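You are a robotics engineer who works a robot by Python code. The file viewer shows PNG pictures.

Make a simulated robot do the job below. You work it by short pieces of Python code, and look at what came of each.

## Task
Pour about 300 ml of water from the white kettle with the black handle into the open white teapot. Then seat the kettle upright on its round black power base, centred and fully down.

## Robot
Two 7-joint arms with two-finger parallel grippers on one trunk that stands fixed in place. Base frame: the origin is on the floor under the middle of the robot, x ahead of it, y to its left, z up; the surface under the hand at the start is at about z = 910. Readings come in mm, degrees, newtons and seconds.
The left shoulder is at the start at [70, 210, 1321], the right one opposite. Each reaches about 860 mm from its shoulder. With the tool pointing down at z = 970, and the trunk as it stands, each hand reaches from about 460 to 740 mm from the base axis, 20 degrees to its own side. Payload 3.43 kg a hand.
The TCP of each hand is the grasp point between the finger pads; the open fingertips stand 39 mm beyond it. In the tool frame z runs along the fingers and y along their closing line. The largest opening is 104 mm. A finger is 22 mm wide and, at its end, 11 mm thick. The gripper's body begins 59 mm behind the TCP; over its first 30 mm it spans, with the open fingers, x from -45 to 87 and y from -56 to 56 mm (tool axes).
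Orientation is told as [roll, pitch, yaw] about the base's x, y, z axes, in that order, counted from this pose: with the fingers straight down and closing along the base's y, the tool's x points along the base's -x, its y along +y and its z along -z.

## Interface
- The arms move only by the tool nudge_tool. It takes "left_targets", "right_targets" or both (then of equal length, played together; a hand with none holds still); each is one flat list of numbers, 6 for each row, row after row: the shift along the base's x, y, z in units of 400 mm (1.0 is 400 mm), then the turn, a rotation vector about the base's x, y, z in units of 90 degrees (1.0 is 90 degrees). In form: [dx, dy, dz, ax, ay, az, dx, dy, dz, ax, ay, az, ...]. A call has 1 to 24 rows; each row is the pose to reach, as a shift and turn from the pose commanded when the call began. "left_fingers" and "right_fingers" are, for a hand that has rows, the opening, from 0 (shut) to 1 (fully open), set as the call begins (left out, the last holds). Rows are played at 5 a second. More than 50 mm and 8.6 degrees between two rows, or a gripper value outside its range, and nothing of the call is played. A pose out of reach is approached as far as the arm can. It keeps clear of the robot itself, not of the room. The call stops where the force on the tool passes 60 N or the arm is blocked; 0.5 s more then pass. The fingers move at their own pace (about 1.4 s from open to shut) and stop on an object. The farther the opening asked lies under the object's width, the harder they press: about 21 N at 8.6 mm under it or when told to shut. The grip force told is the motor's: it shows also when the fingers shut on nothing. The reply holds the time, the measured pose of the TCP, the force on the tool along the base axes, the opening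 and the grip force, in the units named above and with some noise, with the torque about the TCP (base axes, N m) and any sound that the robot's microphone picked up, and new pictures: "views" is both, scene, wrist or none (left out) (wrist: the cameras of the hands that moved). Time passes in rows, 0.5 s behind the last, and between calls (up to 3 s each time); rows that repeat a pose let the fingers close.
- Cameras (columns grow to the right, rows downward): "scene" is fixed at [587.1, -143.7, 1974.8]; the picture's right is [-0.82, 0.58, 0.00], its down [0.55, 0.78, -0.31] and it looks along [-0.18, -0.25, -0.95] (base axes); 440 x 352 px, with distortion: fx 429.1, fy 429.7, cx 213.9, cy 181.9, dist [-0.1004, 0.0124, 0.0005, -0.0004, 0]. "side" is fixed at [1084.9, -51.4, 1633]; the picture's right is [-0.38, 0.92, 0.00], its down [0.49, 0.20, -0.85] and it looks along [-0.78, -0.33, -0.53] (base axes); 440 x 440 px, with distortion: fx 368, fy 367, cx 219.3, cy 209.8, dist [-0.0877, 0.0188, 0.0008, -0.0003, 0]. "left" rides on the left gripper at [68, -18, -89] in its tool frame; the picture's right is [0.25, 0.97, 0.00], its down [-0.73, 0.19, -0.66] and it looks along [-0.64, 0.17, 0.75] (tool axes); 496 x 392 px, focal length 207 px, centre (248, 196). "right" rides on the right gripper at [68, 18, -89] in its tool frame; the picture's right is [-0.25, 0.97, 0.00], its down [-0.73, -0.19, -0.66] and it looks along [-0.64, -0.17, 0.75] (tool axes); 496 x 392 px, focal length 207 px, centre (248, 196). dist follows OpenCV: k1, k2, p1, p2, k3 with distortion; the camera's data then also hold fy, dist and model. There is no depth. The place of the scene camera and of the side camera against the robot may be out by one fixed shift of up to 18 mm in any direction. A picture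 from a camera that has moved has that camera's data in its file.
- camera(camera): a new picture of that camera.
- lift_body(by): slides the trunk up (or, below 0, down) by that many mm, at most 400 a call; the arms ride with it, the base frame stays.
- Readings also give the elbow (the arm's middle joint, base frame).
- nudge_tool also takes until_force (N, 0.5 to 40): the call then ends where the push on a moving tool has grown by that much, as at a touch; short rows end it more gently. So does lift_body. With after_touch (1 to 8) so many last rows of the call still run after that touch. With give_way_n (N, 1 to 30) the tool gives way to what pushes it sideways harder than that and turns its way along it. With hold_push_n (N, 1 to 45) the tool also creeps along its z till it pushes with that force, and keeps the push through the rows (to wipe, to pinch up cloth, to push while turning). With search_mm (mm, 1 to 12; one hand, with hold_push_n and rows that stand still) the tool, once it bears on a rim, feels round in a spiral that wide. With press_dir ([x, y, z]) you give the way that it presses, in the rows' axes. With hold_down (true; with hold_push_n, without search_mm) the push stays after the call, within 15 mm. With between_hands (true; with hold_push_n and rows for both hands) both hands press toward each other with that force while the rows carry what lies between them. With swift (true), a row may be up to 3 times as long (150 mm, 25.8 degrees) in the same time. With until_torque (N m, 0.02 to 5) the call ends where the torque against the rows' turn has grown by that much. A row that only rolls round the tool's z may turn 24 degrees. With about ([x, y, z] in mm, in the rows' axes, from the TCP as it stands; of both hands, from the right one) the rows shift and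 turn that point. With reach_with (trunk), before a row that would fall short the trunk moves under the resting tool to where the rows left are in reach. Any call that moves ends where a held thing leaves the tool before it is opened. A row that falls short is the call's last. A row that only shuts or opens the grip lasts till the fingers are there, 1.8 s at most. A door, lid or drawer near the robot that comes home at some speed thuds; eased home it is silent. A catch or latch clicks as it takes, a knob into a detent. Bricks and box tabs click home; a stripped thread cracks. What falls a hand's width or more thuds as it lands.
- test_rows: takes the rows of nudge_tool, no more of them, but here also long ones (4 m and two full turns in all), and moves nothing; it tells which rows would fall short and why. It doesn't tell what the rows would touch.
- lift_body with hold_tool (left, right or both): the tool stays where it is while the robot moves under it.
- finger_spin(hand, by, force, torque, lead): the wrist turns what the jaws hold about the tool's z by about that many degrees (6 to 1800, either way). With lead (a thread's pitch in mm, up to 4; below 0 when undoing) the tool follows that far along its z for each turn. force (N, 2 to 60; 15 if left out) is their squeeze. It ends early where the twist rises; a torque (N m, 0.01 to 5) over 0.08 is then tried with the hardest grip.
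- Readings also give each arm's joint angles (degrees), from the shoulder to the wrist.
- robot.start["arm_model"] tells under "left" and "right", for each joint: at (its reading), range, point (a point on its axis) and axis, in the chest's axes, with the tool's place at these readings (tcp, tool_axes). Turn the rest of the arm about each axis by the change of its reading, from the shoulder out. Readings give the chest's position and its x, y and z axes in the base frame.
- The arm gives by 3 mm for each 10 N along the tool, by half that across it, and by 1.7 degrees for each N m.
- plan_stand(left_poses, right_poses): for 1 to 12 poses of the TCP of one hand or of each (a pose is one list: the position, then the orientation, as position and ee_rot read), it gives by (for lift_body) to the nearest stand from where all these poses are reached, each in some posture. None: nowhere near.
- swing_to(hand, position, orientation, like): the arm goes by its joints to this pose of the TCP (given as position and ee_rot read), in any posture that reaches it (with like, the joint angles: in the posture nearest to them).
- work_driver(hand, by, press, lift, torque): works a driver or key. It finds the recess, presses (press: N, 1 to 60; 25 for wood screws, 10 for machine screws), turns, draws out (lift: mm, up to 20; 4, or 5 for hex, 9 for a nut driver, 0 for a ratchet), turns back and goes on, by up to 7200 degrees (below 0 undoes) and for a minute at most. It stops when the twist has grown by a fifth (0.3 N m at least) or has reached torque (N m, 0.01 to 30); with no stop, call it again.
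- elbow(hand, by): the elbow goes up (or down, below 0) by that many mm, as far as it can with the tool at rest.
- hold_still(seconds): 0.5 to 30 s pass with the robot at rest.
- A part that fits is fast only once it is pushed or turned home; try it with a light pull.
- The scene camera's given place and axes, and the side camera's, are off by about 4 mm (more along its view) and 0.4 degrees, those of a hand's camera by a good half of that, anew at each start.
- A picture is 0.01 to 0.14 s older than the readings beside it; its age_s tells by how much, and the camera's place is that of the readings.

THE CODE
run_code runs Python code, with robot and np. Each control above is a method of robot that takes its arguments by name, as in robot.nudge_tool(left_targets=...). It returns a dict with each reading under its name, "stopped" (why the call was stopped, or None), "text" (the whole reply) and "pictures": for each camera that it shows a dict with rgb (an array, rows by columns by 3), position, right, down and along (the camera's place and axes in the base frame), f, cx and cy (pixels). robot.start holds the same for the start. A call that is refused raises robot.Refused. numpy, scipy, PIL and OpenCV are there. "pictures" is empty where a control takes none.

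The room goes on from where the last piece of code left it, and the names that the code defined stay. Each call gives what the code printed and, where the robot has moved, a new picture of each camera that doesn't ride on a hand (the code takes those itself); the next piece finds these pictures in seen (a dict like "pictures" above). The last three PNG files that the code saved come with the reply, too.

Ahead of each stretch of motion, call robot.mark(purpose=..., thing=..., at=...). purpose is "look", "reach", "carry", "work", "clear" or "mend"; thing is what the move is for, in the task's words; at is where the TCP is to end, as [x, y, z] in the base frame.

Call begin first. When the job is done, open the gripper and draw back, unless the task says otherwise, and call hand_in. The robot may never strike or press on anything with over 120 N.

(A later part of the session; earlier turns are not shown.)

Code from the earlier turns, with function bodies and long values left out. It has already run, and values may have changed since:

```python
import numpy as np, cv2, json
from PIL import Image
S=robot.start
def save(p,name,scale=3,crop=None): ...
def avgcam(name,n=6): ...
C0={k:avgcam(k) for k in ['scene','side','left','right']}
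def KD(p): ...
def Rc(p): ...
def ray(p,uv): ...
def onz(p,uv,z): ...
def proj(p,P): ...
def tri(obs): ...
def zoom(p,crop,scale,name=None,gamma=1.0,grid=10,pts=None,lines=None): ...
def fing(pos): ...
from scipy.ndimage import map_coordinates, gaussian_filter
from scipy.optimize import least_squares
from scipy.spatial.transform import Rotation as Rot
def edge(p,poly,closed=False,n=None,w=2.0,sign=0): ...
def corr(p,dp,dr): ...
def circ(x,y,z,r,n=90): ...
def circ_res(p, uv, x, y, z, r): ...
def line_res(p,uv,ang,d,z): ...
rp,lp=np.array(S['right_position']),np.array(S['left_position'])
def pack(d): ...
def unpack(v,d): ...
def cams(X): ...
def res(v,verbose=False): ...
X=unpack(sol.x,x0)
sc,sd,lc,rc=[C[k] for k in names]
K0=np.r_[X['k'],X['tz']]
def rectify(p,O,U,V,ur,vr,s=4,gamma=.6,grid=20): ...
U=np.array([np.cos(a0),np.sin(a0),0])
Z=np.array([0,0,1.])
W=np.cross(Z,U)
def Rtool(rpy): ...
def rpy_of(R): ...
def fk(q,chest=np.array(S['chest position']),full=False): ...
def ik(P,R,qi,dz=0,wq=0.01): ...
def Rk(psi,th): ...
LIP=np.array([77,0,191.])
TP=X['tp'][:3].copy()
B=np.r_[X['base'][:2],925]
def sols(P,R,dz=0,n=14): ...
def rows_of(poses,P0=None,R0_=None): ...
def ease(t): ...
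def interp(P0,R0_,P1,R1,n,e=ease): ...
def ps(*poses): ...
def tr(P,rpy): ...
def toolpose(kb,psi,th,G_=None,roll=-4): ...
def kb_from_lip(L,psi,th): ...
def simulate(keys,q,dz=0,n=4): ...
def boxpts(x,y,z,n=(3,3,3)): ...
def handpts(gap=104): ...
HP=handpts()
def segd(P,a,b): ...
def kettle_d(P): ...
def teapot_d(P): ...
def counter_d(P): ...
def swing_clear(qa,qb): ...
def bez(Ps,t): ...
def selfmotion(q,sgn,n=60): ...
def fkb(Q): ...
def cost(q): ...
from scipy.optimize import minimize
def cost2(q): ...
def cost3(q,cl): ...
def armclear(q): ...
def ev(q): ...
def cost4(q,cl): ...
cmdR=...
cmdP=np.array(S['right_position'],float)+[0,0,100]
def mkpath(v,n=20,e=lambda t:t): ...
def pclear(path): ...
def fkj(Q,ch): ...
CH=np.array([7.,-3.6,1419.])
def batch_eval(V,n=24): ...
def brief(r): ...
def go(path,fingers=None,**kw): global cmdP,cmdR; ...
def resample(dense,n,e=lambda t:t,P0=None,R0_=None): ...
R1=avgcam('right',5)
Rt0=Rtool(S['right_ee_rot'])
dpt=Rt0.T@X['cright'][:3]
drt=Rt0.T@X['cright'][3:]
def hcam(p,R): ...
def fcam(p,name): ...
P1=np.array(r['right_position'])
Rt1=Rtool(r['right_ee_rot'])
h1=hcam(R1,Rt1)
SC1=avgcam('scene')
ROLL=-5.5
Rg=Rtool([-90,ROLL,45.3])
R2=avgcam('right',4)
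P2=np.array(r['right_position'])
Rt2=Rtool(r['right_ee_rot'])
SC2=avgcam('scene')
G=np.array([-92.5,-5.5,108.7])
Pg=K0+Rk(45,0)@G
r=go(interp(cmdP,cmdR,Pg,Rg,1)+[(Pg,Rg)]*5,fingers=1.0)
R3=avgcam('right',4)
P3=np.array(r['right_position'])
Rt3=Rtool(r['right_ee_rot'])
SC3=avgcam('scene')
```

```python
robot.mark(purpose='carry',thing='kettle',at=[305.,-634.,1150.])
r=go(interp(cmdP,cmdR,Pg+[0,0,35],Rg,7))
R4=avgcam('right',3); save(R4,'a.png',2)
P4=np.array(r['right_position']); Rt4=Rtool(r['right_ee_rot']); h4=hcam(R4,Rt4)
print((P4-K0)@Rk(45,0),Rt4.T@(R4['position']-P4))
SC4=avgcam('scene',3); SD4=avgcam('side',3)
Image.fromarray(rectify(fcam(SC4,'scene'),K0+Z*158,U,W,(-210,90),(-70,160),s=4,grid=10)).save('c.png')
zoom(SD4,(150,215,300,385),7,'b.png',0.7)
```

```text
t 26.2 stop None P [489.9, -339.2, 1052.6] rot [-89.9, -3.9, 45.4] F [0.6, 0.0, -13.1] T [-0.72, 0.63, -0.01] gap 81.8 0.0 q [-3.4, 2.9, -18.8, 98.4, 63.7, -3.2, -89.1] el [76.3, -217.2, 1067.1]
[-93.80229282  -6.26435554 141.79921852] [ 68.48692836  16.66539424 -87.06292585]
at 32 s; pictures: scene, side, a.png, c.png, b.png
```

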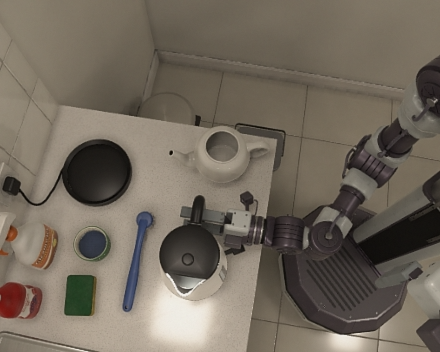

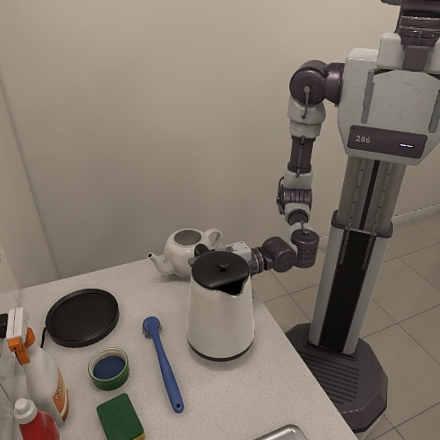

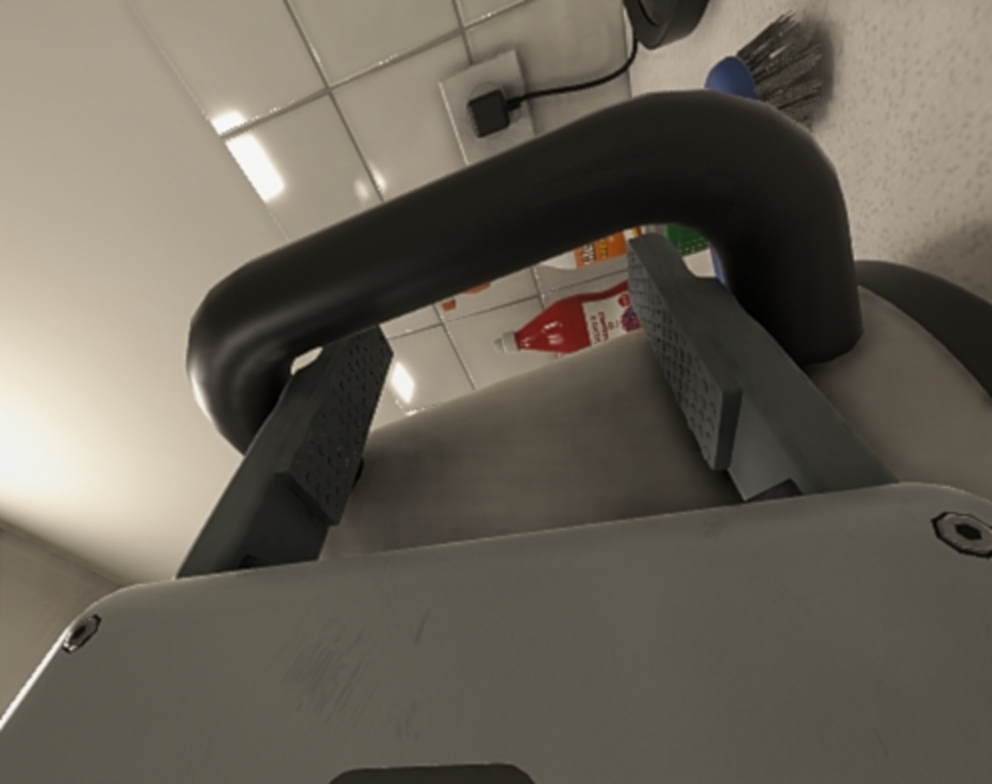

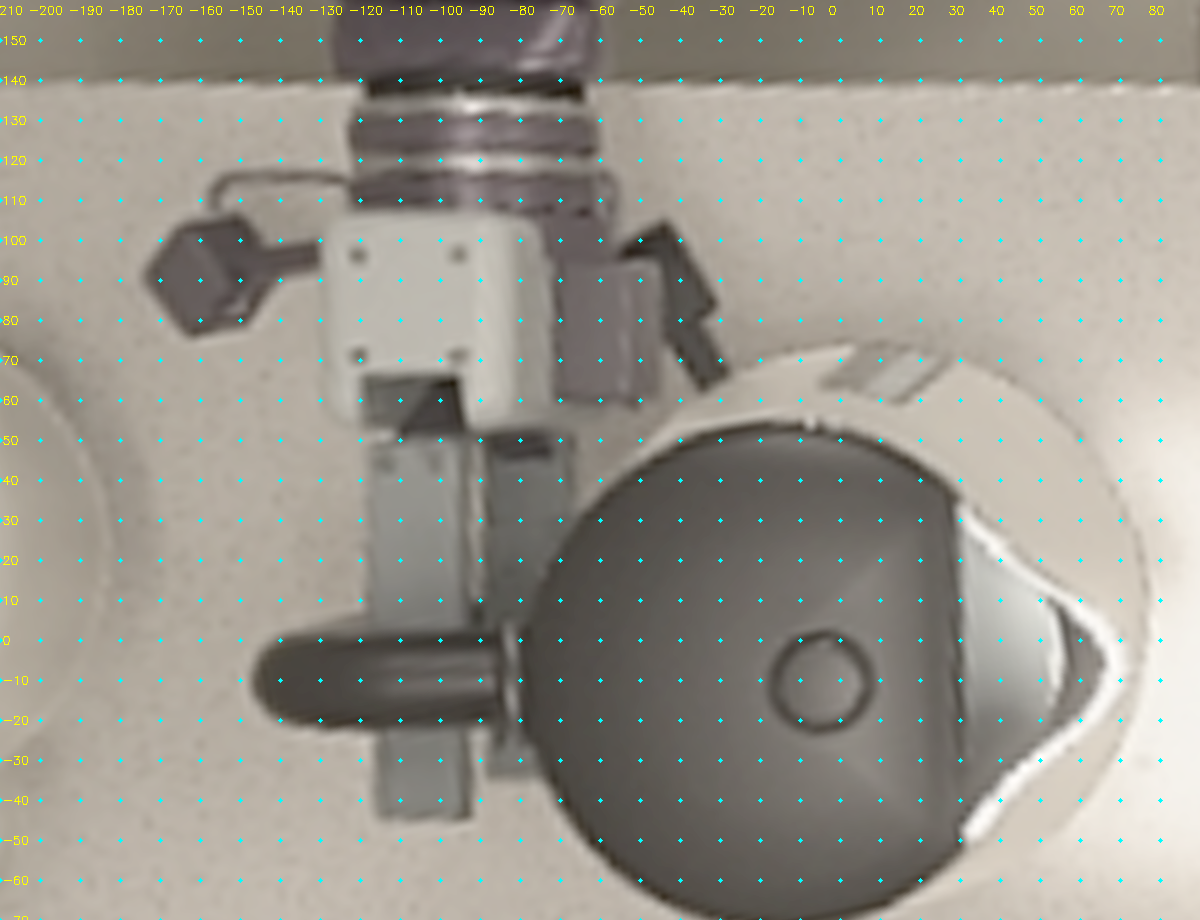

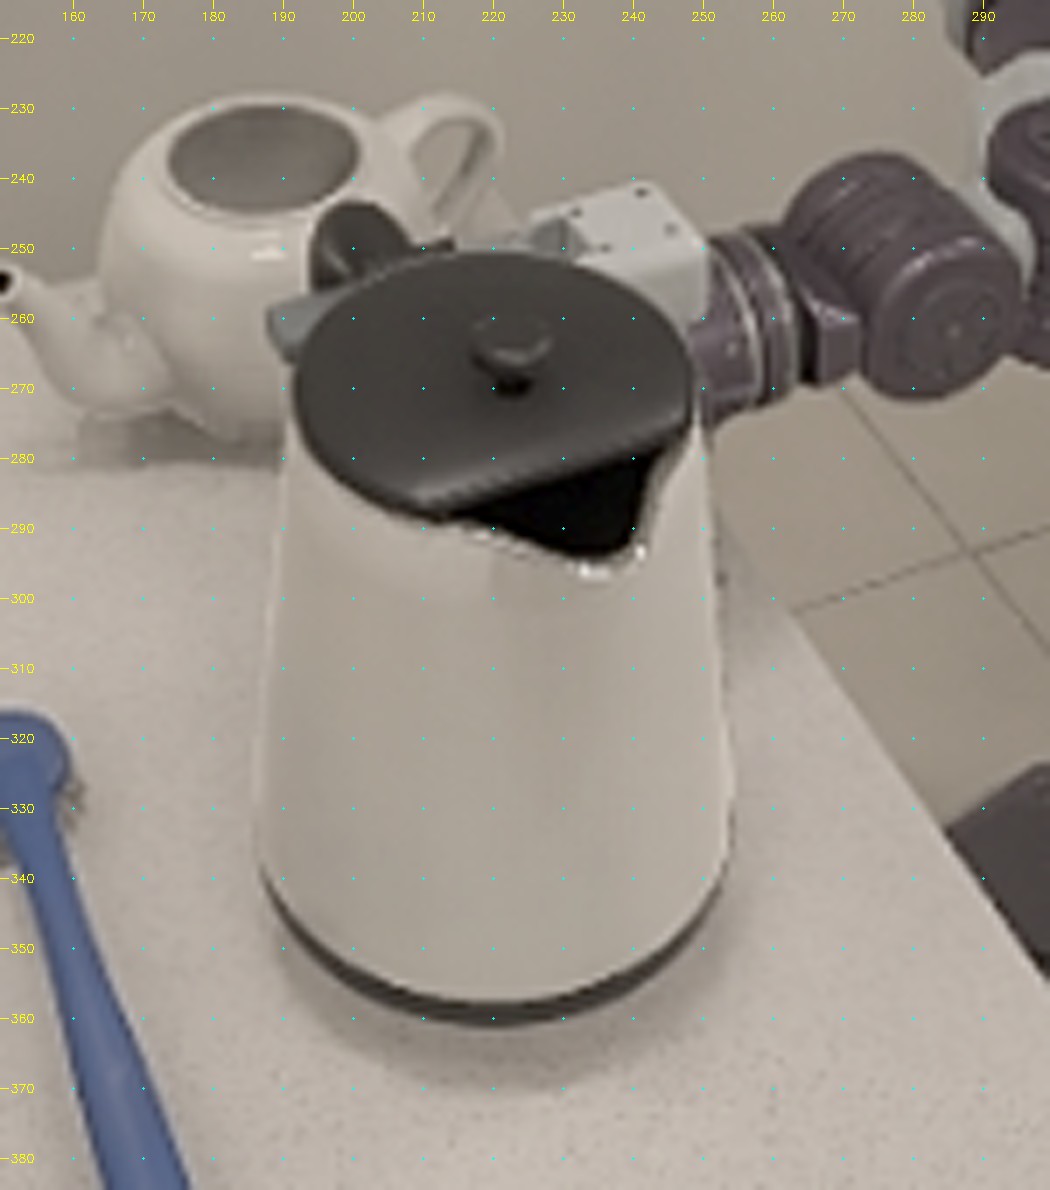

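```python
PSI0=45.4
KNOB=(X['pknob']-K0)@Rk(PSI0,0); print(KNOB)
def arc(r,h,a0,a1,n=20):
    t=np.radians(np.linspace(a0,a1,n)); return np.c_[r*np.cos(t),r*np.sin(t),np.full(n,h)]
def fit_kettle(kb,R,curves,points,ws=(3,2,1.5)):
    # curves: (cam, model pts, sign); points: (cam, model pt, uv)
    for w in ws:
        obs=[]
        for p,M,sgn in curves:
            g=p['rgb'].astype(float).mean(2); uv=proj(p,kb+M@R.T); T=np.gradient(uv,axis=0); T/=np.linalg.norm(T,axis=1,keepdims=True); N=np.c_[T[:,1],-T[:,0]]
            c=proj(p,kb+R@[0,0,M[0,2]]); N*=np.sign(((uv-c)*N).sum(1))[:,None]
            s=np.arange(-w,w+.01,.1); keep=[];E_=[]
            for i,(x,nn) in enumerate(zip(uv,N)):
                f=lambda o:map_coordinates(g,[x[1]+(s+o)*nn[1],x[0]+(s+o)*nn[0]],order=3,mode='nearest')
                d=(f(.6)-f(-.6))*sgn; j=d.argmax()
                if 0<j<len(s)-1 and d[j]>12: keep.append(i);E_.append(x+s[j]*nn)
            if keep: obs.append((p,M[keep],np.array(E_),N[keep]))
        def f(v):
            R2=Rot.from_rotvec(np.radians(v[3:])).as_matrix()@R; k2=kb+v[:3]
            return np.concatenate([((proj(p,k2+M@R2.T)-E_)*N).sum(1)*.6 for p,M,E_,N in obs]+[proj(p,k2+R2@m)-uv for p,m,uv in points]+[v*0.01])
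        s_=least_squares(f,np.zeros(6),loss='soft_l1',f_scale=.3)
        kb=kb+s_.x[:3]; R=Rot.from_rotvec(np.radians(s_.x[3:])).as_matrix()@R
    print('kettle',kb.round(1),Rot.from_matrix(R).as_euler('xyz',degrees=True).round(2),'rms',s_.fun.std().round(2),[len(o[1]) for o in obs])
    return kb,R
def kcurves(a,b): return [(a,arc(59.5,197,55,160),1),(a,arc(59.5,197,200,305),1),(b,arc(59.5,197,215,305),1),(b,arc(59.5,197,60,110,10),1),(b,arc(76.3,0,-90,40),1)]
LIPI=np.array([73.3,0,192.4])
fit_kettle(K0,Rk(PSI0,0),kcurves(sc,sd),[(sc,LIPI,(185,296.8)),(sd,LIPI,(237,308.2)),(sc,KNOB,(189.2,264.2)),(sd,KNOB,(224.8,276.3))])
s4,d4=fcam(SC4,'scene'),fcam(SD4,'side')
O=K0+Z*158
uvk=proj(s4,O+U*-4.5+W*-10.5); uvh=proj(s4,O+U*-120+W*-10.2)
uvh0=proj(sc,K0+Z*124+U*-114+W*-3.6); HB=(onz(sc,uvh0,K0[2]+179)-K0)@Rk(PSI0,0); print(HB)
kb4,Rk4=fit_kettle(K0+[-1,-6,35],Rk(47,0),kcurves(s4,d4),[(s4,KNOB,uvk),(s4,HB,uvh),(d4,KNOB,(222.6,263)),(d4,LIPI,(235.5,294.5))])
# pose in the tool frame; camera pose is the less noisy reading
CAMT=np.array([67.6,17.3,-87.7])
def toolfromcam(p):
    A=np.array([p['right'],p['down'],p['along']]).T; R=Rot.from_matrix(A@CAMR.T).as_matrix(); return p['position']-R@CAMT,R
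CAMR=Rot.from_matrix([Rt.T@np.array([p['right'],p['down'],p['along']]).T for Rt,p in ((Rt0,C0['right']),(Rt1,R1),(Rt2,R2),(Rt3,R3),(Rt4,R4))]).mean().as_matrix()
for p in (R1,R2,R3,R4):
    Pt,Rt=toolfromcam(p); print(((Pt-K0)@Rk(45,0)).round(1),rpy_of(Rt).round(2))
KT_p=Rt.T@(kb4-Pt); KT_R=Rt.T@Rk4; print('tcp in kettle',(Pt-kb4)@Rk4)
# volume against tilt
g=np.mgrid[-78:79:2.,-78:79:2.,21:193:2.].reshape(3,-1).T
ins=g[np.hypot(g[:,0],g[:,1])<75.5-(g[:,2]-20)*(75.5-57.5)/172]
def vol(th):
    c,s=np.cos(np.radians(th)),np.sin(np.radians(th)); return ((ins[:,2]*c-ins[:,0]*s)<(192*c-74*s)).sum()*8/1000
print([(t,round(vol(t))) for t in range(40,101,3)])
```

```text
[ 1.26383627e+01 -5.33790892e-02  2.23913769e+02]
kettle [ 551.7 -268.1  910.9] [ 1.300e-01 -2.000e-02  4.588e+01] rms 0.16 [20, 20, 20, 10, 20]
[-101.07740601    1.12319022  179.        ]
kettle [ 549.9 -274.1  943.3] [ 0.17  0.05 46.97] rms 0.17 [19, 20, 19, 10, 20]
[-95.5  91.7 109.3] [-89.95  -4.02  44.9 ]
[-93.   -1.6 108.2] [-89.71  -5.33  45.24]
[-94.2  -4.  109. ] [-89.76  -4.46  45.35]
[-94.8  -7.  142.3] [-89.9   -3.83  45.33]
tcp in kettle [-89.63321939  -0.9792312  109.75975835]
[(40, 1653), (43, 1554), (46, 1442), (49, 1311), (52, 1165), (55, 1019), (58, 879), (61, 746), (64, 621), (67, 507), (70, 402), (73, 306), (76, 222), (79, 146), (82, 84), (85, 37), (88, 7), (91, 0), (94, 0), (97, 0), (100, 0)]
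at 32 s; pictures: none, as the robot has not moved
```

```python
SAGP=Pt-cmdP; print('sag',SAGP.round(1),np.degrees(Rot.from_matrix(Rt@cmdR.T).as_rotvec()).round(2))
def tool_for(kb,R,sag=1.6,sagz=-1.7):
    Rt_=R@KT_R.T; P=kb-Rt_@KT_p
    Wk=R[:,1]; return P-[0,0,sagz], Rot.from_rotvec(-np.radians(sag)*Wk).as_matrix()@Rt_
def sag_of(th): return np.interp(th,[0,30,50,70,90],[1.65,1.25,0.75,0.25,-0.3])
def pour_pose(L,psi,th): return tool_for(kb_from_lip(L,psi,th),Rk(psi,th),sag_of(th))
KM=np.vstack([arc(79-max(0,h-18)*.105,h,0,360,37) for h in (0,18,50,80,110,140,170,197)]+[arc(40,0,0,360,13),[[78,0,190],[74,0,182],[70,0,174],[66,0,164],[-40,105,18],[0,0,0]]])
def teapot_d2(P):
    c=np.r_[TP[:2],968]
    d=np.maximum(np.linalg.norm(P-c,axis=1)-72,P[:,2]-1026.5)
    d=np.minimum(d,segd(P,np.array([400,-494,965.]),X['pspout'])-10)
    d=np.minimum(d,segd(P,np.array([245,-413,1005.]),np.array([290,-436,1005.]))-18)
    return d
def kettle_of(P,R): return P+R@KT_p, R@KT_R
def kclear(path):
    return np.array([min(teapot_d2(kettle_of(P,R)[0]+KM@kettle_of(P,R)[1].T).min(),teapot_d2(P+HP@R.T).min()) for P,R in path]).round()
PSI=76.; Hd=Rk(PSI,0)[:,0]
Lp=TP-10*Hd+[0,0,24]
print(kclear([pour_pose(Lp,PSI,t) for t in (45,50,55,60,70,80,90)]))
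TH0=50
Pe,Re=pour_pose(Lp+[0,0,8],PSI,TH0); print(Pe)
path=[]
for t in np.arange(1,25)/24:
    s=ease(t); P=bez([cmdP,cmdP+[0,-20,150],Pe+[70,30,50],Pe],s)
    psi=46.97+(PSI-46.97)*s; th=TH0*ease(np.clip((t-.35)/.65,0,1))
    path.append((P,tool_for(np.zeros(3),Rk(psi,th),sag_of(th))[1]))
print(kclear(path)); print(np.array([p for p,_ in path]).round().tolist())
print(robot.test_rows(right_targets=rows_of(path))['text'])
ext=path[1::2]+[pour_pose(Lp,PSI,t) for t in (60,70,80,90,70,50)]+[tool_for(B+[-60,0,150],Rk(72,10)),tool_for(B+[0,0,120],Rk(72,0)),tool_for(B+[0,0,80],Rk(72,0)),tool_for(B+[0,0,40],Rk(72,0))]
print(robot.test_rows(right_targets=rows_of(ext))['text'])
q=np.array(r['right_joint angles'])
for P,R in ext:
    q,e=ik(P,R,q,100); pts=fk(q,CH,True)[2]; print(P.round(),q.round(),round(e,1),pts[3].round(),pts[4].round(),teapot_d2(np.vstack([pts,(pts[3]+pts[4])/2])).min().round())
```

```text
sag [-0.6 -2.7 -1.4] [-1.11  1.24  0.04]
[ 5.  9. 14. 18. 24. 23. 23.]
[ 294.87068718 -635.31673679 1134.62243285]
[ 50.  50.  49.  49.  48.  48.  47.  49.  60.  64.  46.  31.  24.  11.
  -8. -25. -31. -15.  -1.   8.  14.  14.  16.  16.]
[[490.0, -338.0, 1057.0], [490.0, -339.0, 1063.0], [490.0, -342.0, 1073.0], [488.0, -346.0, 1085.0], [486.0, -352.0, 1099.0], [482.0, -362.0, 1113.0], [476.0, -375.0, 1127.0], [468.0, -391.0, 1139.0], [458.0, -411.0, 1150.0], [447.0, -433.0, 1159.0], [433.0, -457.0, 1166.0], [419.0, -483.0, 1170.0], [403.0, -508.0, 1171.0], [388.0, -533.0, 1171.0], [372.0, -556.0, 1169.0], [357.0, -576.0, 1165.0], [343.0, -593.0, 1160.0], [331.0, -607.0, 1155.0], [320.0, -618.0, 1150.0], [311.0, -625.0, 1145.0], [304.0, -630.0, 1141.0], [299.0, -633.0, 1138.0], [296.0, -635.0, 1135.0], [295.0, -635.0, 1135.0]]
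every row is in reach
every row is in reach
[ 490. -339. 1063.] [ -3.   3. -19. 100.  63.  -4. -89.] 0.0 [  84. -220. 1063.] [ 297. -148. 1055.] 174.0
[ 488. -346. 1085.] [ -4.   5. -19. 105.  62.  -8. -92.] 0.0 [  79. -234. 1064.] [ 291. -160. 1072.] 174.0
[ 482. -362. 1113.] [ -6.   9. -18. 113.  61. -13. -94.] 0.0 [  68. -259. 1066.] [ 279. -184. 1093.] 170.0
[ 468. -391. 1139.] [ -9.  16. -15. 120.  58. -20. -92.] 0.0 [  50. -301. 1075.] [ 259. -226. 1111.] 159.0
[ 447. -433. 1159.] [-15.  26. -10. 125.  54. -26. -84.] 0.0 [  17. -364. 1102.] [ 228. -286. 1124.] 145.0
[ 419. -483. 1170.] [-27.  39.  -3. 126.  49. -26. -71.] 0.0 [ -25. -434. 1159.] [ 186. -359. 1135.] 135.0
[ 388. -533. 1171.] [-43.  49.   6. 122.  46. -19. -61.] 0.0 [ -60. -480. 1228.] [ 143. -426. 1147.] 141.0
[ 357. -576. 1165.] [-55.  53.  15. 115.  44.  -9. -56.] 0.0 [ -81. -498. 1276.] [ 106. -478. 1152.] 157.0
[ 331. -607. 1155.] [-62.  54.  18. 107.  45.   0. -57.] 0.0 [ -90. -503. 1299.] [  77. -513. 1149.] 177.0
[ 311. -625. 1145.] [-64.  54.  18. 101.  46.   8. -60.] 0.0 [ -93. -505. 1307.] [  56. -535. 1142.] 192.0
[ 299. -633. 1138.] [-65.  54.  17.  97.  48.  12. -63.] 0.0 [ -94. -505. 1308.] [  44. -545. 1135.] 201.0
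[ 295. -635. 1135.] [-65.  54.  16.  96.  48.  14. -64.] 0.0 [ -94. -504. 1308.] [  40. -548. 1132.] 204.0
[ 299. -620. 1155.] [-65.  48.  27. 103.  36.  14. -81.] 0.0 [-122. -483. 1298.] [  43. -535. 1153.] 207.0
[ 304. -600. 1180.] [-65.  43.  34. 111.  27.  10. -96.] 0.0 [-140. -465. 1291.] [  46. -521. 1177.] 214.0
[ 309. -577. 1201.] [ -65.   40.   37.  118.   22.    6. -109.] 0.0 [-150. -455. 1288.] [  49. -503. 1195.] 219.0
[ 316. -550. 1218.] [ -65.   39.   38.  124.   21.    1. -122.] 0.0 [-155. -449. 1286.] [  54. -483. 1209.] 221.0
[ 304. -600. 1180.] [-60.  38.  38. 111.  17.  11. -99.] 0.0 [-147. -444. 1266.] [  46. -520. 1178.] 214.0
[ 295. -635. 1127.] [-52.  36.  36.  97.  12.  21. -81.] 0.0 [-128. -434. 1229.] [  44. -544. 1134.] 200.0
[ 539. -690. 1200.] [ -3.  48.  25.  78.  -9.  -1. -50.] 0.0 [  91. -483. 1189.] [ 284. -598. 1196.] 199.0
[ 593. -709. 1156.] [ 16.  45.  17.  55. -12.   9. -50.] 0.0 [ 169. -469. 1192.] [ 341. -611. 1164.] 167.0
[ 593. -709. 1116.] [ 19.  44.  14.  45. -11.  17. -53.] 0.0 [ 184. -461. 1190.] [ 345. -607. 1133.] 147.0
[ 593. -709. 1076.] [ 25.  43.   9.  30. -10.  27. -56.] 0.0 [ 212. -454. 1198.] [ 352. -604. 1105.] 126.0
at 34 s; pictures: scene, side
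```

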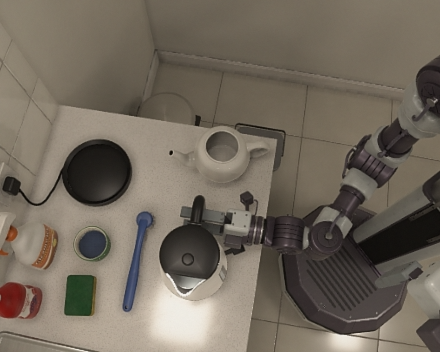

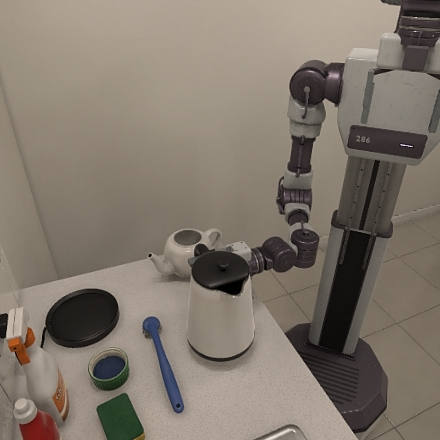

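```python
TH0=45
Pe,Re=pour_pose(Lp+[0,0,22],PSI,TH0); print(Pe)
def carry(c1,c2,t0):
    path=[]
    for t in np.arange(1,25)/24:
        s=ease(t); P=bez([cmdP,cmdP+c1,Pe+c2,Pe],s)
        psi=46.97+(PSI-46.97)*s; th=TH0*ease(np.clip((t-t0)/(1-t0),0,1))
        path.append((P,tool_for(np.zeros(3),Rk(psi,th),sag_of(th))[1]))
    return path
for c1,c2,t0 in [([0,-50,190],[40,0,80],.45),([0,-60,170],[40,-10,80],.45),([0,-70,180],[30,-10,90],.45),([10,-80,170],[60,-20,80],.45)]:
    path=carry(c1,c2,t0); Ps=np.array([cmdP]+[p for p,_ in path]); print(kclear(path),Ps[:,2].max().round(),(np.linalg.norm(np.diff(Ps,2,axis=0),axis=1).max()*25).round())
```

```text
[ 293.43618694 -641.07020302 1133.57615546]
[ 50.  49.  48.  48.  49.  51.  55.  70.  81.  70.  60.  52.  53.  44.
  29.   9. -10.  -8.   4.  14.  18.  20.  18.  18.] 1196.0 137.0
[ 49.  48.  46.  44.  43.  44.  47.  62.  73.  61.  49.  44.  47.  37.
  25.   6. -11.  -5.   7.  16.  19.  20.  18.  18.] 1190.0 127.0
[49. 48. 46. 44. 44. 45. 52. 67. 74. 63. 53. 51. 53. 44. 30. 12. -6. -3.
  9. 17. 20. 21. 19. 18.] 1197.0 136.0
[49. 47. 45. 43. 41. 42. 47. 62. 74. 57. 44. 44. 44. 37. 25.  3. -7. -1.
  9. 17. 20. 21. 18. 18.] 1190.0 132.0
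at 34 s; pictures: none, as the robot has not moved
```

```python
TH0=40
Pe,Re=pour_pose(Lp+[0,0,38]-Hd*8,PSI,TH0); print(Pe,kclear([(Pe,Re)]))
def kclear_f(path): return np.array([min(teapot_d2(kettle_of(P,R)[0]+KM@kettle_of(P,R)[1].T).min(),teapot_d2(P+HP@R.T).min()) for P,R in path])
def cc(v):
    path=carry(v[:3],v[3:6],.56); Ps=np.array([cmdP]+[p for p,_ in path])
    return np.linalg.norm(np.diff(Ps,axis=0),axis=1).sum()+10*np.maximum(0,28-kclear_f(path)[:-2]).sum()+.3*(np.diff(Ps,2,axis=0)**2).sum()
v=np.array([0,-70,180,30,-30,90.])
s=minimize(cc,v,method='Nelder-Mead',options=dict(maxfev=500,initial_simplex=np.vstack([v,v-np.eye(6)*25])))
path=carry(s.x[:3],s.x[3:],.56); print(s.x.round(),kclear(path)); print(np.array([p for p,_ in path]).round().tolist())
print(robot.test_rows(right_targets=rows_of(path))['text'])
```

```text
[ 290.38901923 -653.29172519 1134.07033495] [27.]
[  1. -83. 121.  55. -91. 139.] [49. 46. 42. 36. 31. 28. 33. 49. 55. 36. 38. 49. 58. 61. 57. 43. 35. 28.
 28. 32. 34. 31. 28. 27.]
[[490.0, -339.0, 1056.0], [490.0, -343.0, 1062.0], [490.0, -350.0, 1070.0], [488.0, -360.0, 1081.0], [485.0, -374.0, 1094.0], [481.0, -392.0, 1109.0], [474.0, -414.0, 1124.0], [466.0, -439.0, 1140.0], [455.0, -468.0, 1155.0], [442.0, -499.0, 1170.0], [427.0, -530.0, 1182.0], [411.0, -561.0, 1192.0], [395.0, -589.0, 1198.0], [379.0, -615.0, 1202.0], [362.0, -636.0, 1202.0], [347.0, -652.0, 1198.0], [334.0, -663.0, 1192.0], [322.0, -668.0, 1183.0], [312.0, -669.0, 1172.0], [304.0, -667.0, 1161.0], [298.0, -663.0, 1151.0], [294.0, -658.0, 1142.0], [291.0, -655.0, 1136.0], [290.0, -653.0, 1134.0]]
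every row is in reach
at 37 s; pictures: scene, side
```

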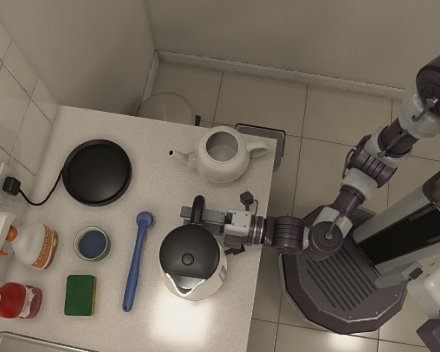

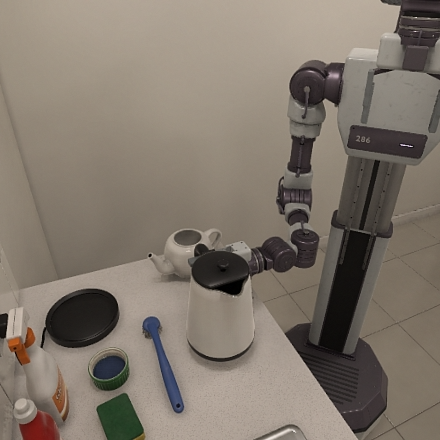

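```python
KM=np.vstack([KM,[[u,w,h] for u,h in [(-80,24),(-95,28),(-110,32),(-125,42),(-138,60),(-138,100),(-135,160)] for w in (-11,0,11)]])
path=carry([1,-75,140],[55,-91,139],.56); c=kclear(path); print(c)
if c.min()>=25:
    robot.mark(purpose='carry',thing='kettle',at=Pe.round().tolist())
    r=go(path); print(r['text'])
    R5=avgcam('right',2); save(R5,'a.png',2)
    SC5=avgcam('scene',3); SD5=avgcam('side',3); s5,d5=fcam(SC5,'scene'),fcam(SD5,'side')
    Pt,Rt=toolfromcam(R5); kb,Rkk=kettle_of(Pt,Rt); print(kb+Rkk@LIP,Rot.from_matrix(Rkk).as_euler('xyz',degrees=True))
    def show(s_,d_,kb,Rkk,name='b.png',cs=(165,40,275,190),cd=(110,130,230,280),ov=True):
        kw=dict(pts=[kb+Rkk@LIP,kb+Rkk@KNOB,TP],lines=[kb+arc(59.5,197,50,310)@Rkk.T,kb+arc(76.3,0,0,360,40)@Rkk.T]) if ov else {}
        Image.fromarray(np.hstack([zoom(s_,cs,7,None,.7,**kw),zoom(d_,cd,7,None,.7,**kw)])).save(name)
    show(s5,d5,kb,Rkk)
```

```text
[49. 47. 43. 39. 35. 34. 41. 58. 59. 44. 46. 57. 65. 66. 61. 46. 36. 28.
 28. 32. 34. 31. 28. 27.]
t 43.1 stop None P [290.0, -655.3, 1129.8] rot [-91.2, 36.1, 74.1] F [0.2, 0.0, -12.2] T [-0.41, 0.1, -0.02] gap 82.3 0.1 q [-54.6, 38.7, 36.4, 95.2, 15.3, 22.3, -67.7] el [-133.3, -451.6, 1245.8]
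time: 43.1
left_position: [379.2, -3.8, 1466.7]
left_ee_rot: [0.2, 0.1, 0.1]
left_ft_force: [0.2, 0.4, -0.1]
left_wrist_torque: [0.02, -0.01, 0.02]
left_finger_gap: 103.9
left_gripper_force: 0.0
left_joint angles: [156.1, 6.1, -114.5, 103.1, -55.2, 60.2, -168.1]
left_elbow: [229.7, 220.3, 1742.2]
right_position: [290.0, -655.3, 1129.8]
right_ee_rot: [-91.2, 36.1, 74.1]
right_ft_force: [0.2, 0.0, -12.2]
right_wrist_torque: [-0.41, 0.1, -0.02]
right_finger_gap: 82.3
right_gripper_force: 0.1
right_joint angles: [-54.6, 38.7, 36.4, 95.2, 15.3, 22.3, -67.7]
right_elbow: [-133.3, -451.6, 1245.8]
right joints allow a turn about the tool's z of: [270.0, -120.0]
trunk travel left (down, up): [-916.0, 24.0]
chest position: [2.8, -5.5, 1421.0]
chest axes: [[1.0, 0.0, -0.002], [0.0, 1.0, 0.0038], [0.002, -0.0038, 1.0]]
[ 332.47843436 -480.71925909 1086.9466226 ] [ 0.23404558 39.78442285 76.13236729]
at 48 s; pictures: scene, side, a.png, b.png
```

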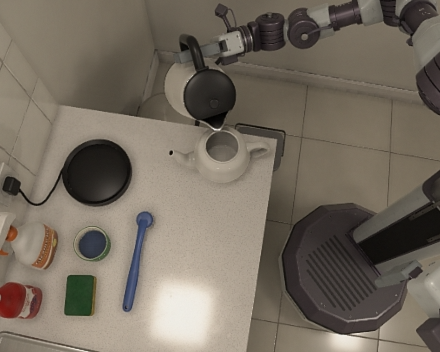

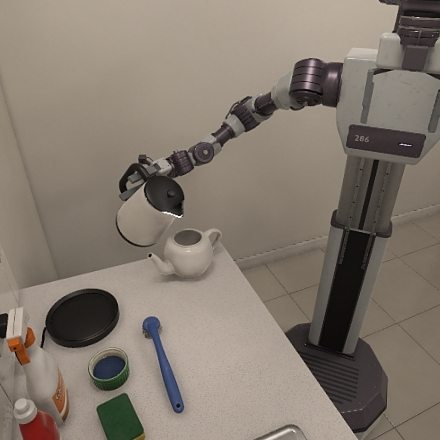

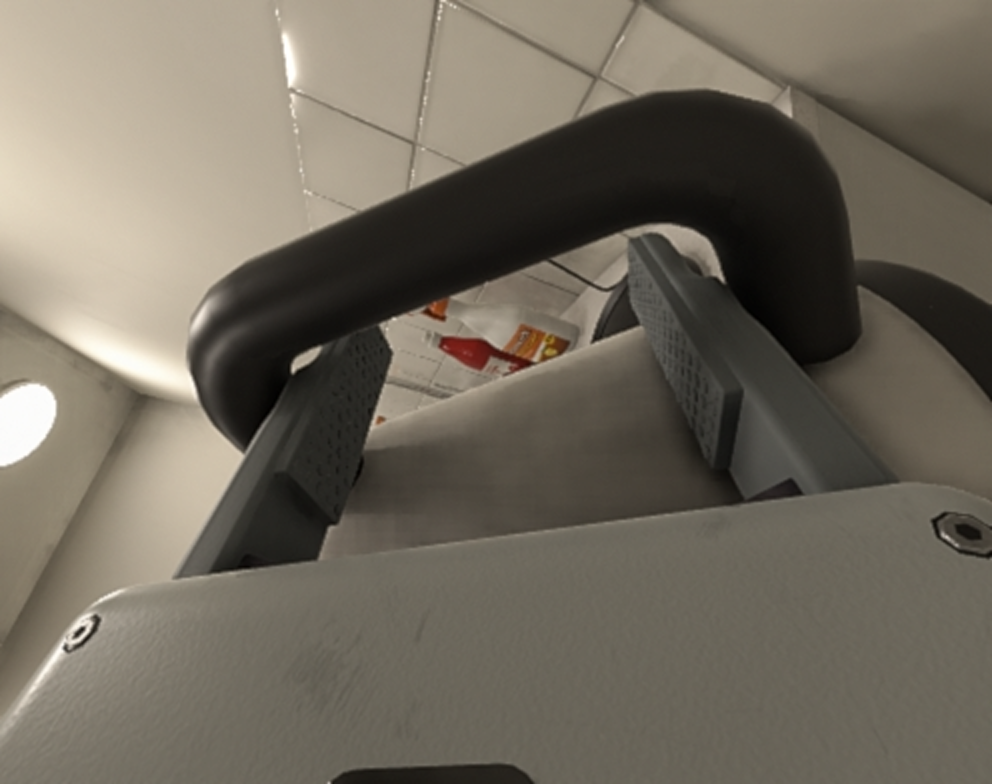

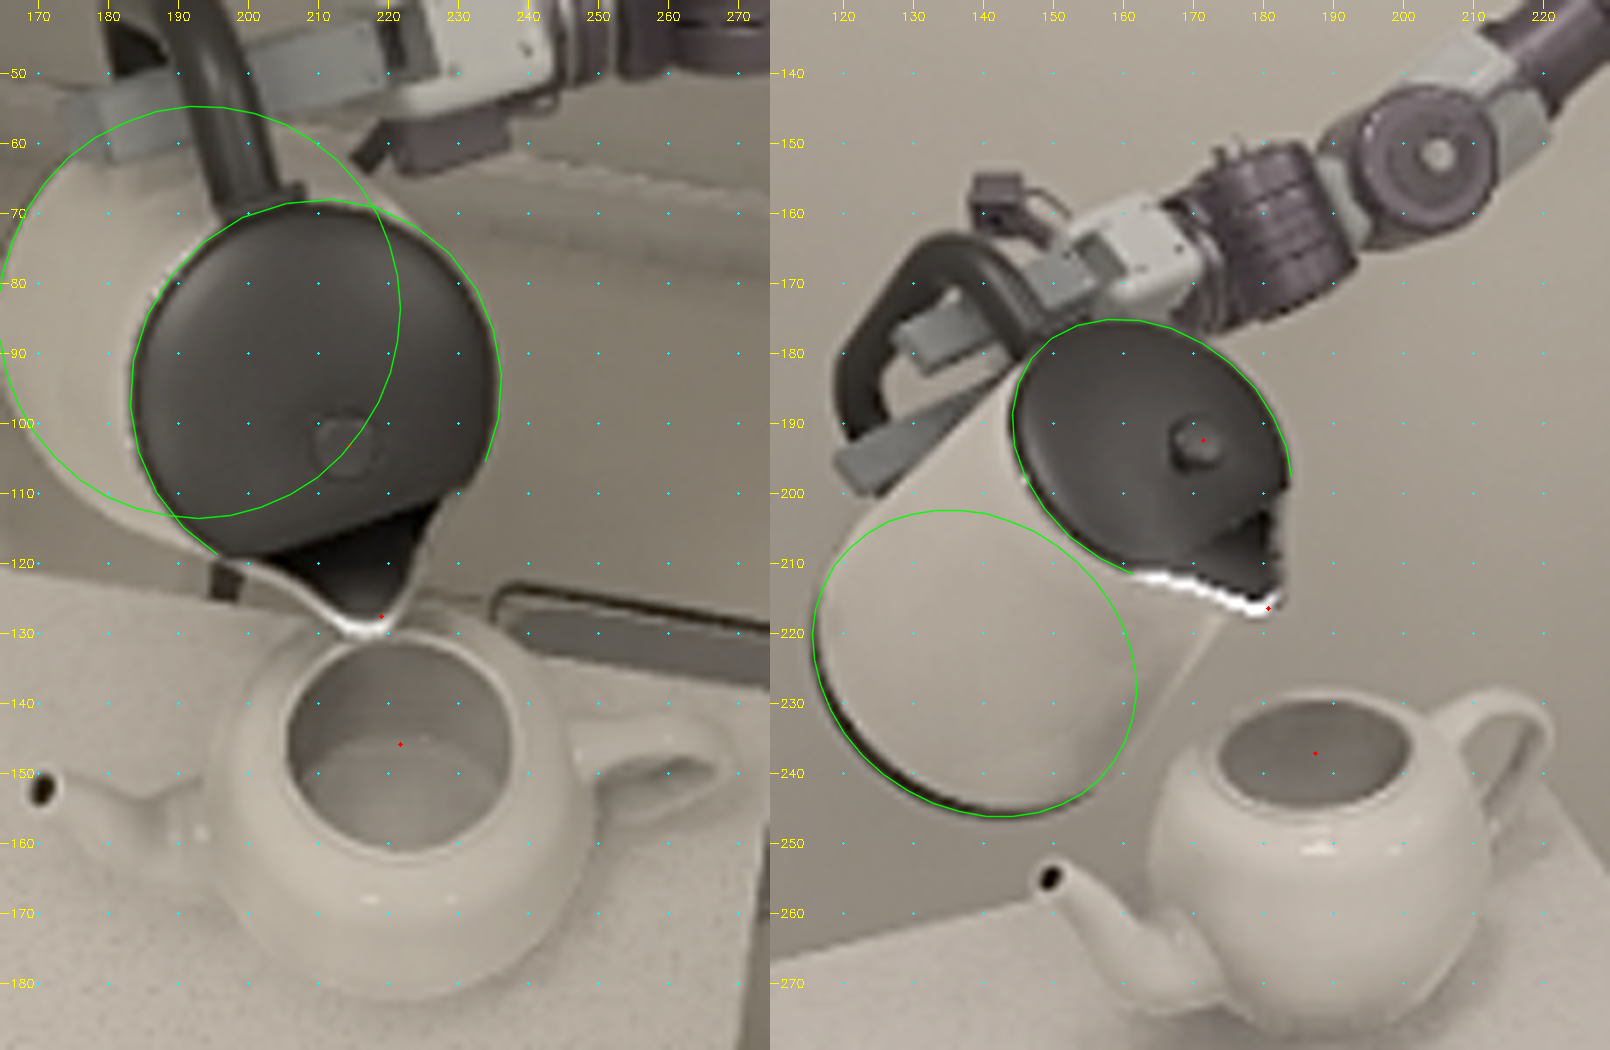

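```python
Lp=TP-10*Hd+[-2,2,24]
robot.mark(purpose='work',thing='pour water from the kettle into the teapot',at=pour_pose(Lp,PSI,75)[0].round().tolist())
La=TP-18*Hd+[0,0,62]
path=[pour_pose(La+(Lp+[0,0,2]-La)*ease(t),PSI,40+14*ease(t)) for t in np.arange(1,11)/10]
print(kclear(path))
r=go(path); TH=54.
r=robot.hold_still(seconds=4); brief(r); print(r['right_mean force'],r['left_mean force']); W0=-r['right_mean force'][2]; print([k for k in r if 'mean' in k])
R5=avgcam('right',1)
SC5=avgcam('scene',2); SD5=avgcam('side',2); s5,d5=fcam(SC5,'scene'),fcam(SD5,'side')
Pt,Rt=toolfromcam(R5); kb,Rkk=kettle_of(Pt,Rt); print(kb+Rkk@LIP-TP,Rot.from_matrix(Rkk).as_euler('xyz',degrees=True))
show(s5,d5,kb,Rkk)
```

```text
[27. 26. 25. 23. 22. 21. 18. 16. 14. 13.]
t 51.5 stop None P [294.2, -630.3, 1138.2] rot [-91.7, 49.4, 73.6] F [-0.2, -0.1, -12.6] T [-0.14, 0.06, 0.03] gap 82.3 0.2 q [-57.5, 38.6, 34.4, 101.2, 19.0, 18.4, -81.6] el [-140.0, -446.7, 1254.2]
t 55.8 stop None P [294.2, -630.0, 1138.0] rot [-91.7, 49.7, 73.6] F [-0.3, -0.1, -13.0] T [-0.17, 0.06, 0.02] gap 82.3 0.0 q [-57.5, 38.6, 34.3, 101.2, 19.1, 18.5, -82.1] el [-140.0, -446.7, 1254.2]
[0.04, 0.13, -12.89] [0.1, -0.03, 0.01]
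['left_mean force', 'right_mean force']
[-5.10549495 -9.32099418 26.83946486] [ 0.59273527 53.57967053 76.3428723 ]
at 59 s; pictures: scene, side, b.png
```

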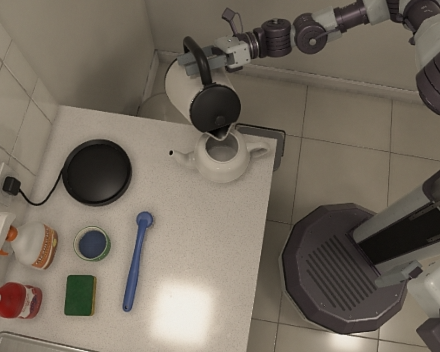

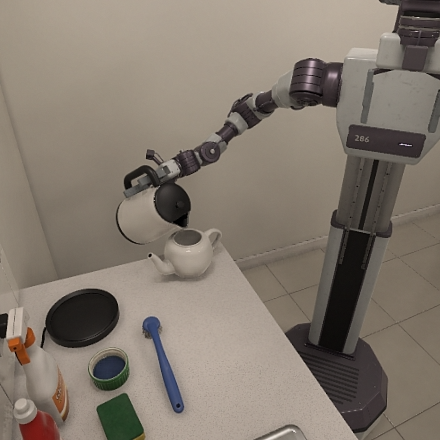

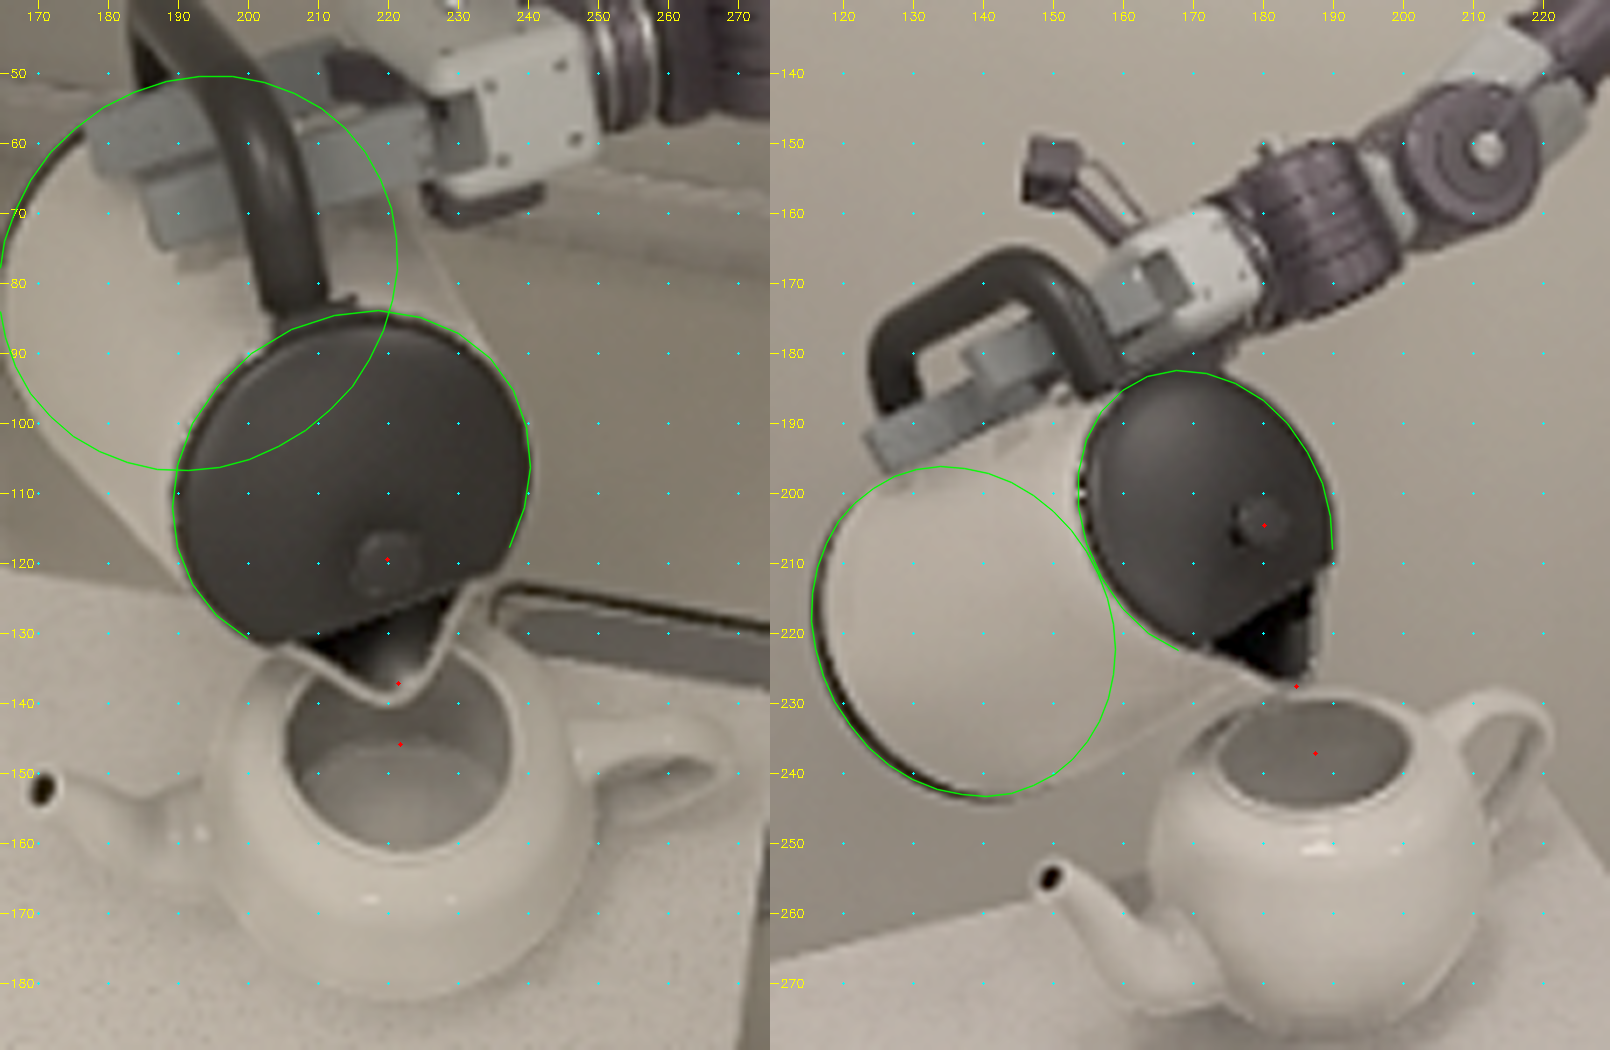

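```python
Lcur=Lp+[0,0,2]; Lp=TP-12*Hd+[-1,1,21]
HIST=[]
def tilt_to(th,n,hold=4,L=None,e=lambda t:.5*t+.5*ease(t)):
    global TH,Lcur,cmdP,cmdR
    L=Lp if L is None else L
    path=[pour_pose(Lcur+(L-Lcur)*e(t),PSI,TH+(th-TH)*e(t)) for t in np.arange(1,n+1)/n]; path+=[path[-1]]*hold
    assert kclear(path).min()>8
    r=robot.nudge_tool(right_targets=rows_of(path),views='scene')
    assert r['stopped'] is None, r['text']
    cmdP,cmdR=path[-1]; TH=th; Lcur=L.copy()
    ml=(W0+r.get('right_mean force',r['right_ft_force'])[2])/9.81*1000
    HIST.append((r['time'],th,ml,r)); print(r['time'],th,round(ml),r['right_ee_rot'],r['right_wrist_torque'],r['right_finger_gap'],[l for l in r['text'].split('\n') if 'sound' in l or 'hear' in l])
    return ml
def strip(rs,name='a.png'):
    Image.fromarray(np.hstack([np.vstack([zoom(x['pictures']['scene'],(190,110,255,175),6,None,.7,grid=0),zoom(x['pictures']['side'],(155,195,220,260),6,None,.7,grid=0)]) for x in rs])).save(name)
for th in (59,63,67,71,75):
    ml=tilt_to(th,8)
    if ml>35: break
strip([h[3] for h in HIST])
```

```text
63.3 59 -12 [-92.5, 54.8, 73.1] [-0.11, 0.03, 0.03] 82.3 []
66.3 63 11 [-92.8, 58.5, 72.8] [0.01, 0.03, 0.0] 82.3 []
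69.3 67 -19 [-92.7, 62.5, 73.0] [0.07, 0.02, 0.01] 82.3 []
72.3 71 -34 [-93.4, 66.7, 72.2] [0.14, -0.03, 0.02] 82.3 []
75.3 75 -7 [-94.0, 70.5, 71.6] [0.18, 0.0, -0.02] 82.3 []
Traceback (most recent call last):
  File "code41", line 20, in <module>
    strip([h[3] for h in HIST])
    ~~~~~^^^^^^^^^^^^^^^^^^^^^^
  File "code41", line 16, in strip
    Image.fromarray(np.hstack([np.vstack([zoom(x['pictures']['scene'],(190,110,255,175),6,None,.7,grid=0),zoom(x['pictures']['side'],(155,195,220,260),6,None,.7,grid=0)]) for x in rs])).save(name)
                                                                                                               ~~~~~~~~~~~~~^^^^^^^^
KeyError: 'side'
at 76 s; pictures: scene, side
```

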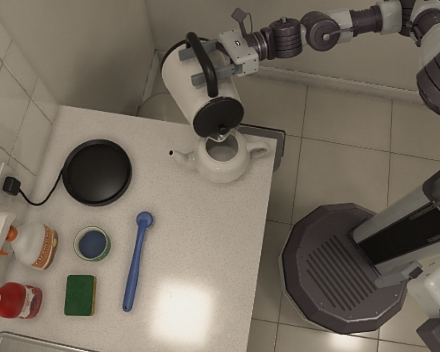

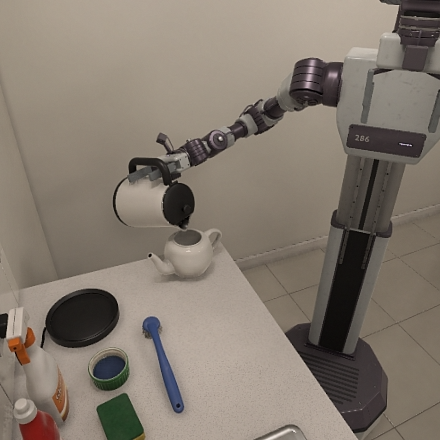

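```python
def strip(rs,name='a.png'):
    Image.fromarray(np.hstack([zoom(x['pictures']['scene'],(195,110,250,175),6,None,.7,grid=0) for x in rs])).save(name)
strip([h[3] for h in HIST])
r=HIST[-1][3]; kb,Rkk=kettle_of(np.array(r['right_position']),Rtool(r['right_ee_rot'])); print(kb+Rkk@LIP-TP,Rot.from_matrix(Rkk).as_euler('xyz',degrees=True))
show(fcam(seen['scene'],'scene'),fcam(seen['side'],'side'),kb,Rkk)
def vol2(th,ul,hl):
    c,s=np.cos(np.radians(th)),np.sin(np.radians(th)); return ((ins[:,2]*c-ins[:,0]*s)<(hl*c-ul*s)).sum()*8/1000
print([(t,round(vol2(t,57.5,192))) for t in range(70,101,2)])
```

```text
[ -3.98361522 -10.9623482   20.68101259] [ 0.95281173 74.43650319 76.66560865]
[(70, 682), (72, 608), (74, 535), (76, 467), (78, 400), (80, 337), (82, 278), (84, 222), (86, 171), (88, 123), (90, 86), (92, 44), (94, 16), (96, 0), (98, 0), (100, 0)]
at 76 s; pictures: a.png, b.png
```

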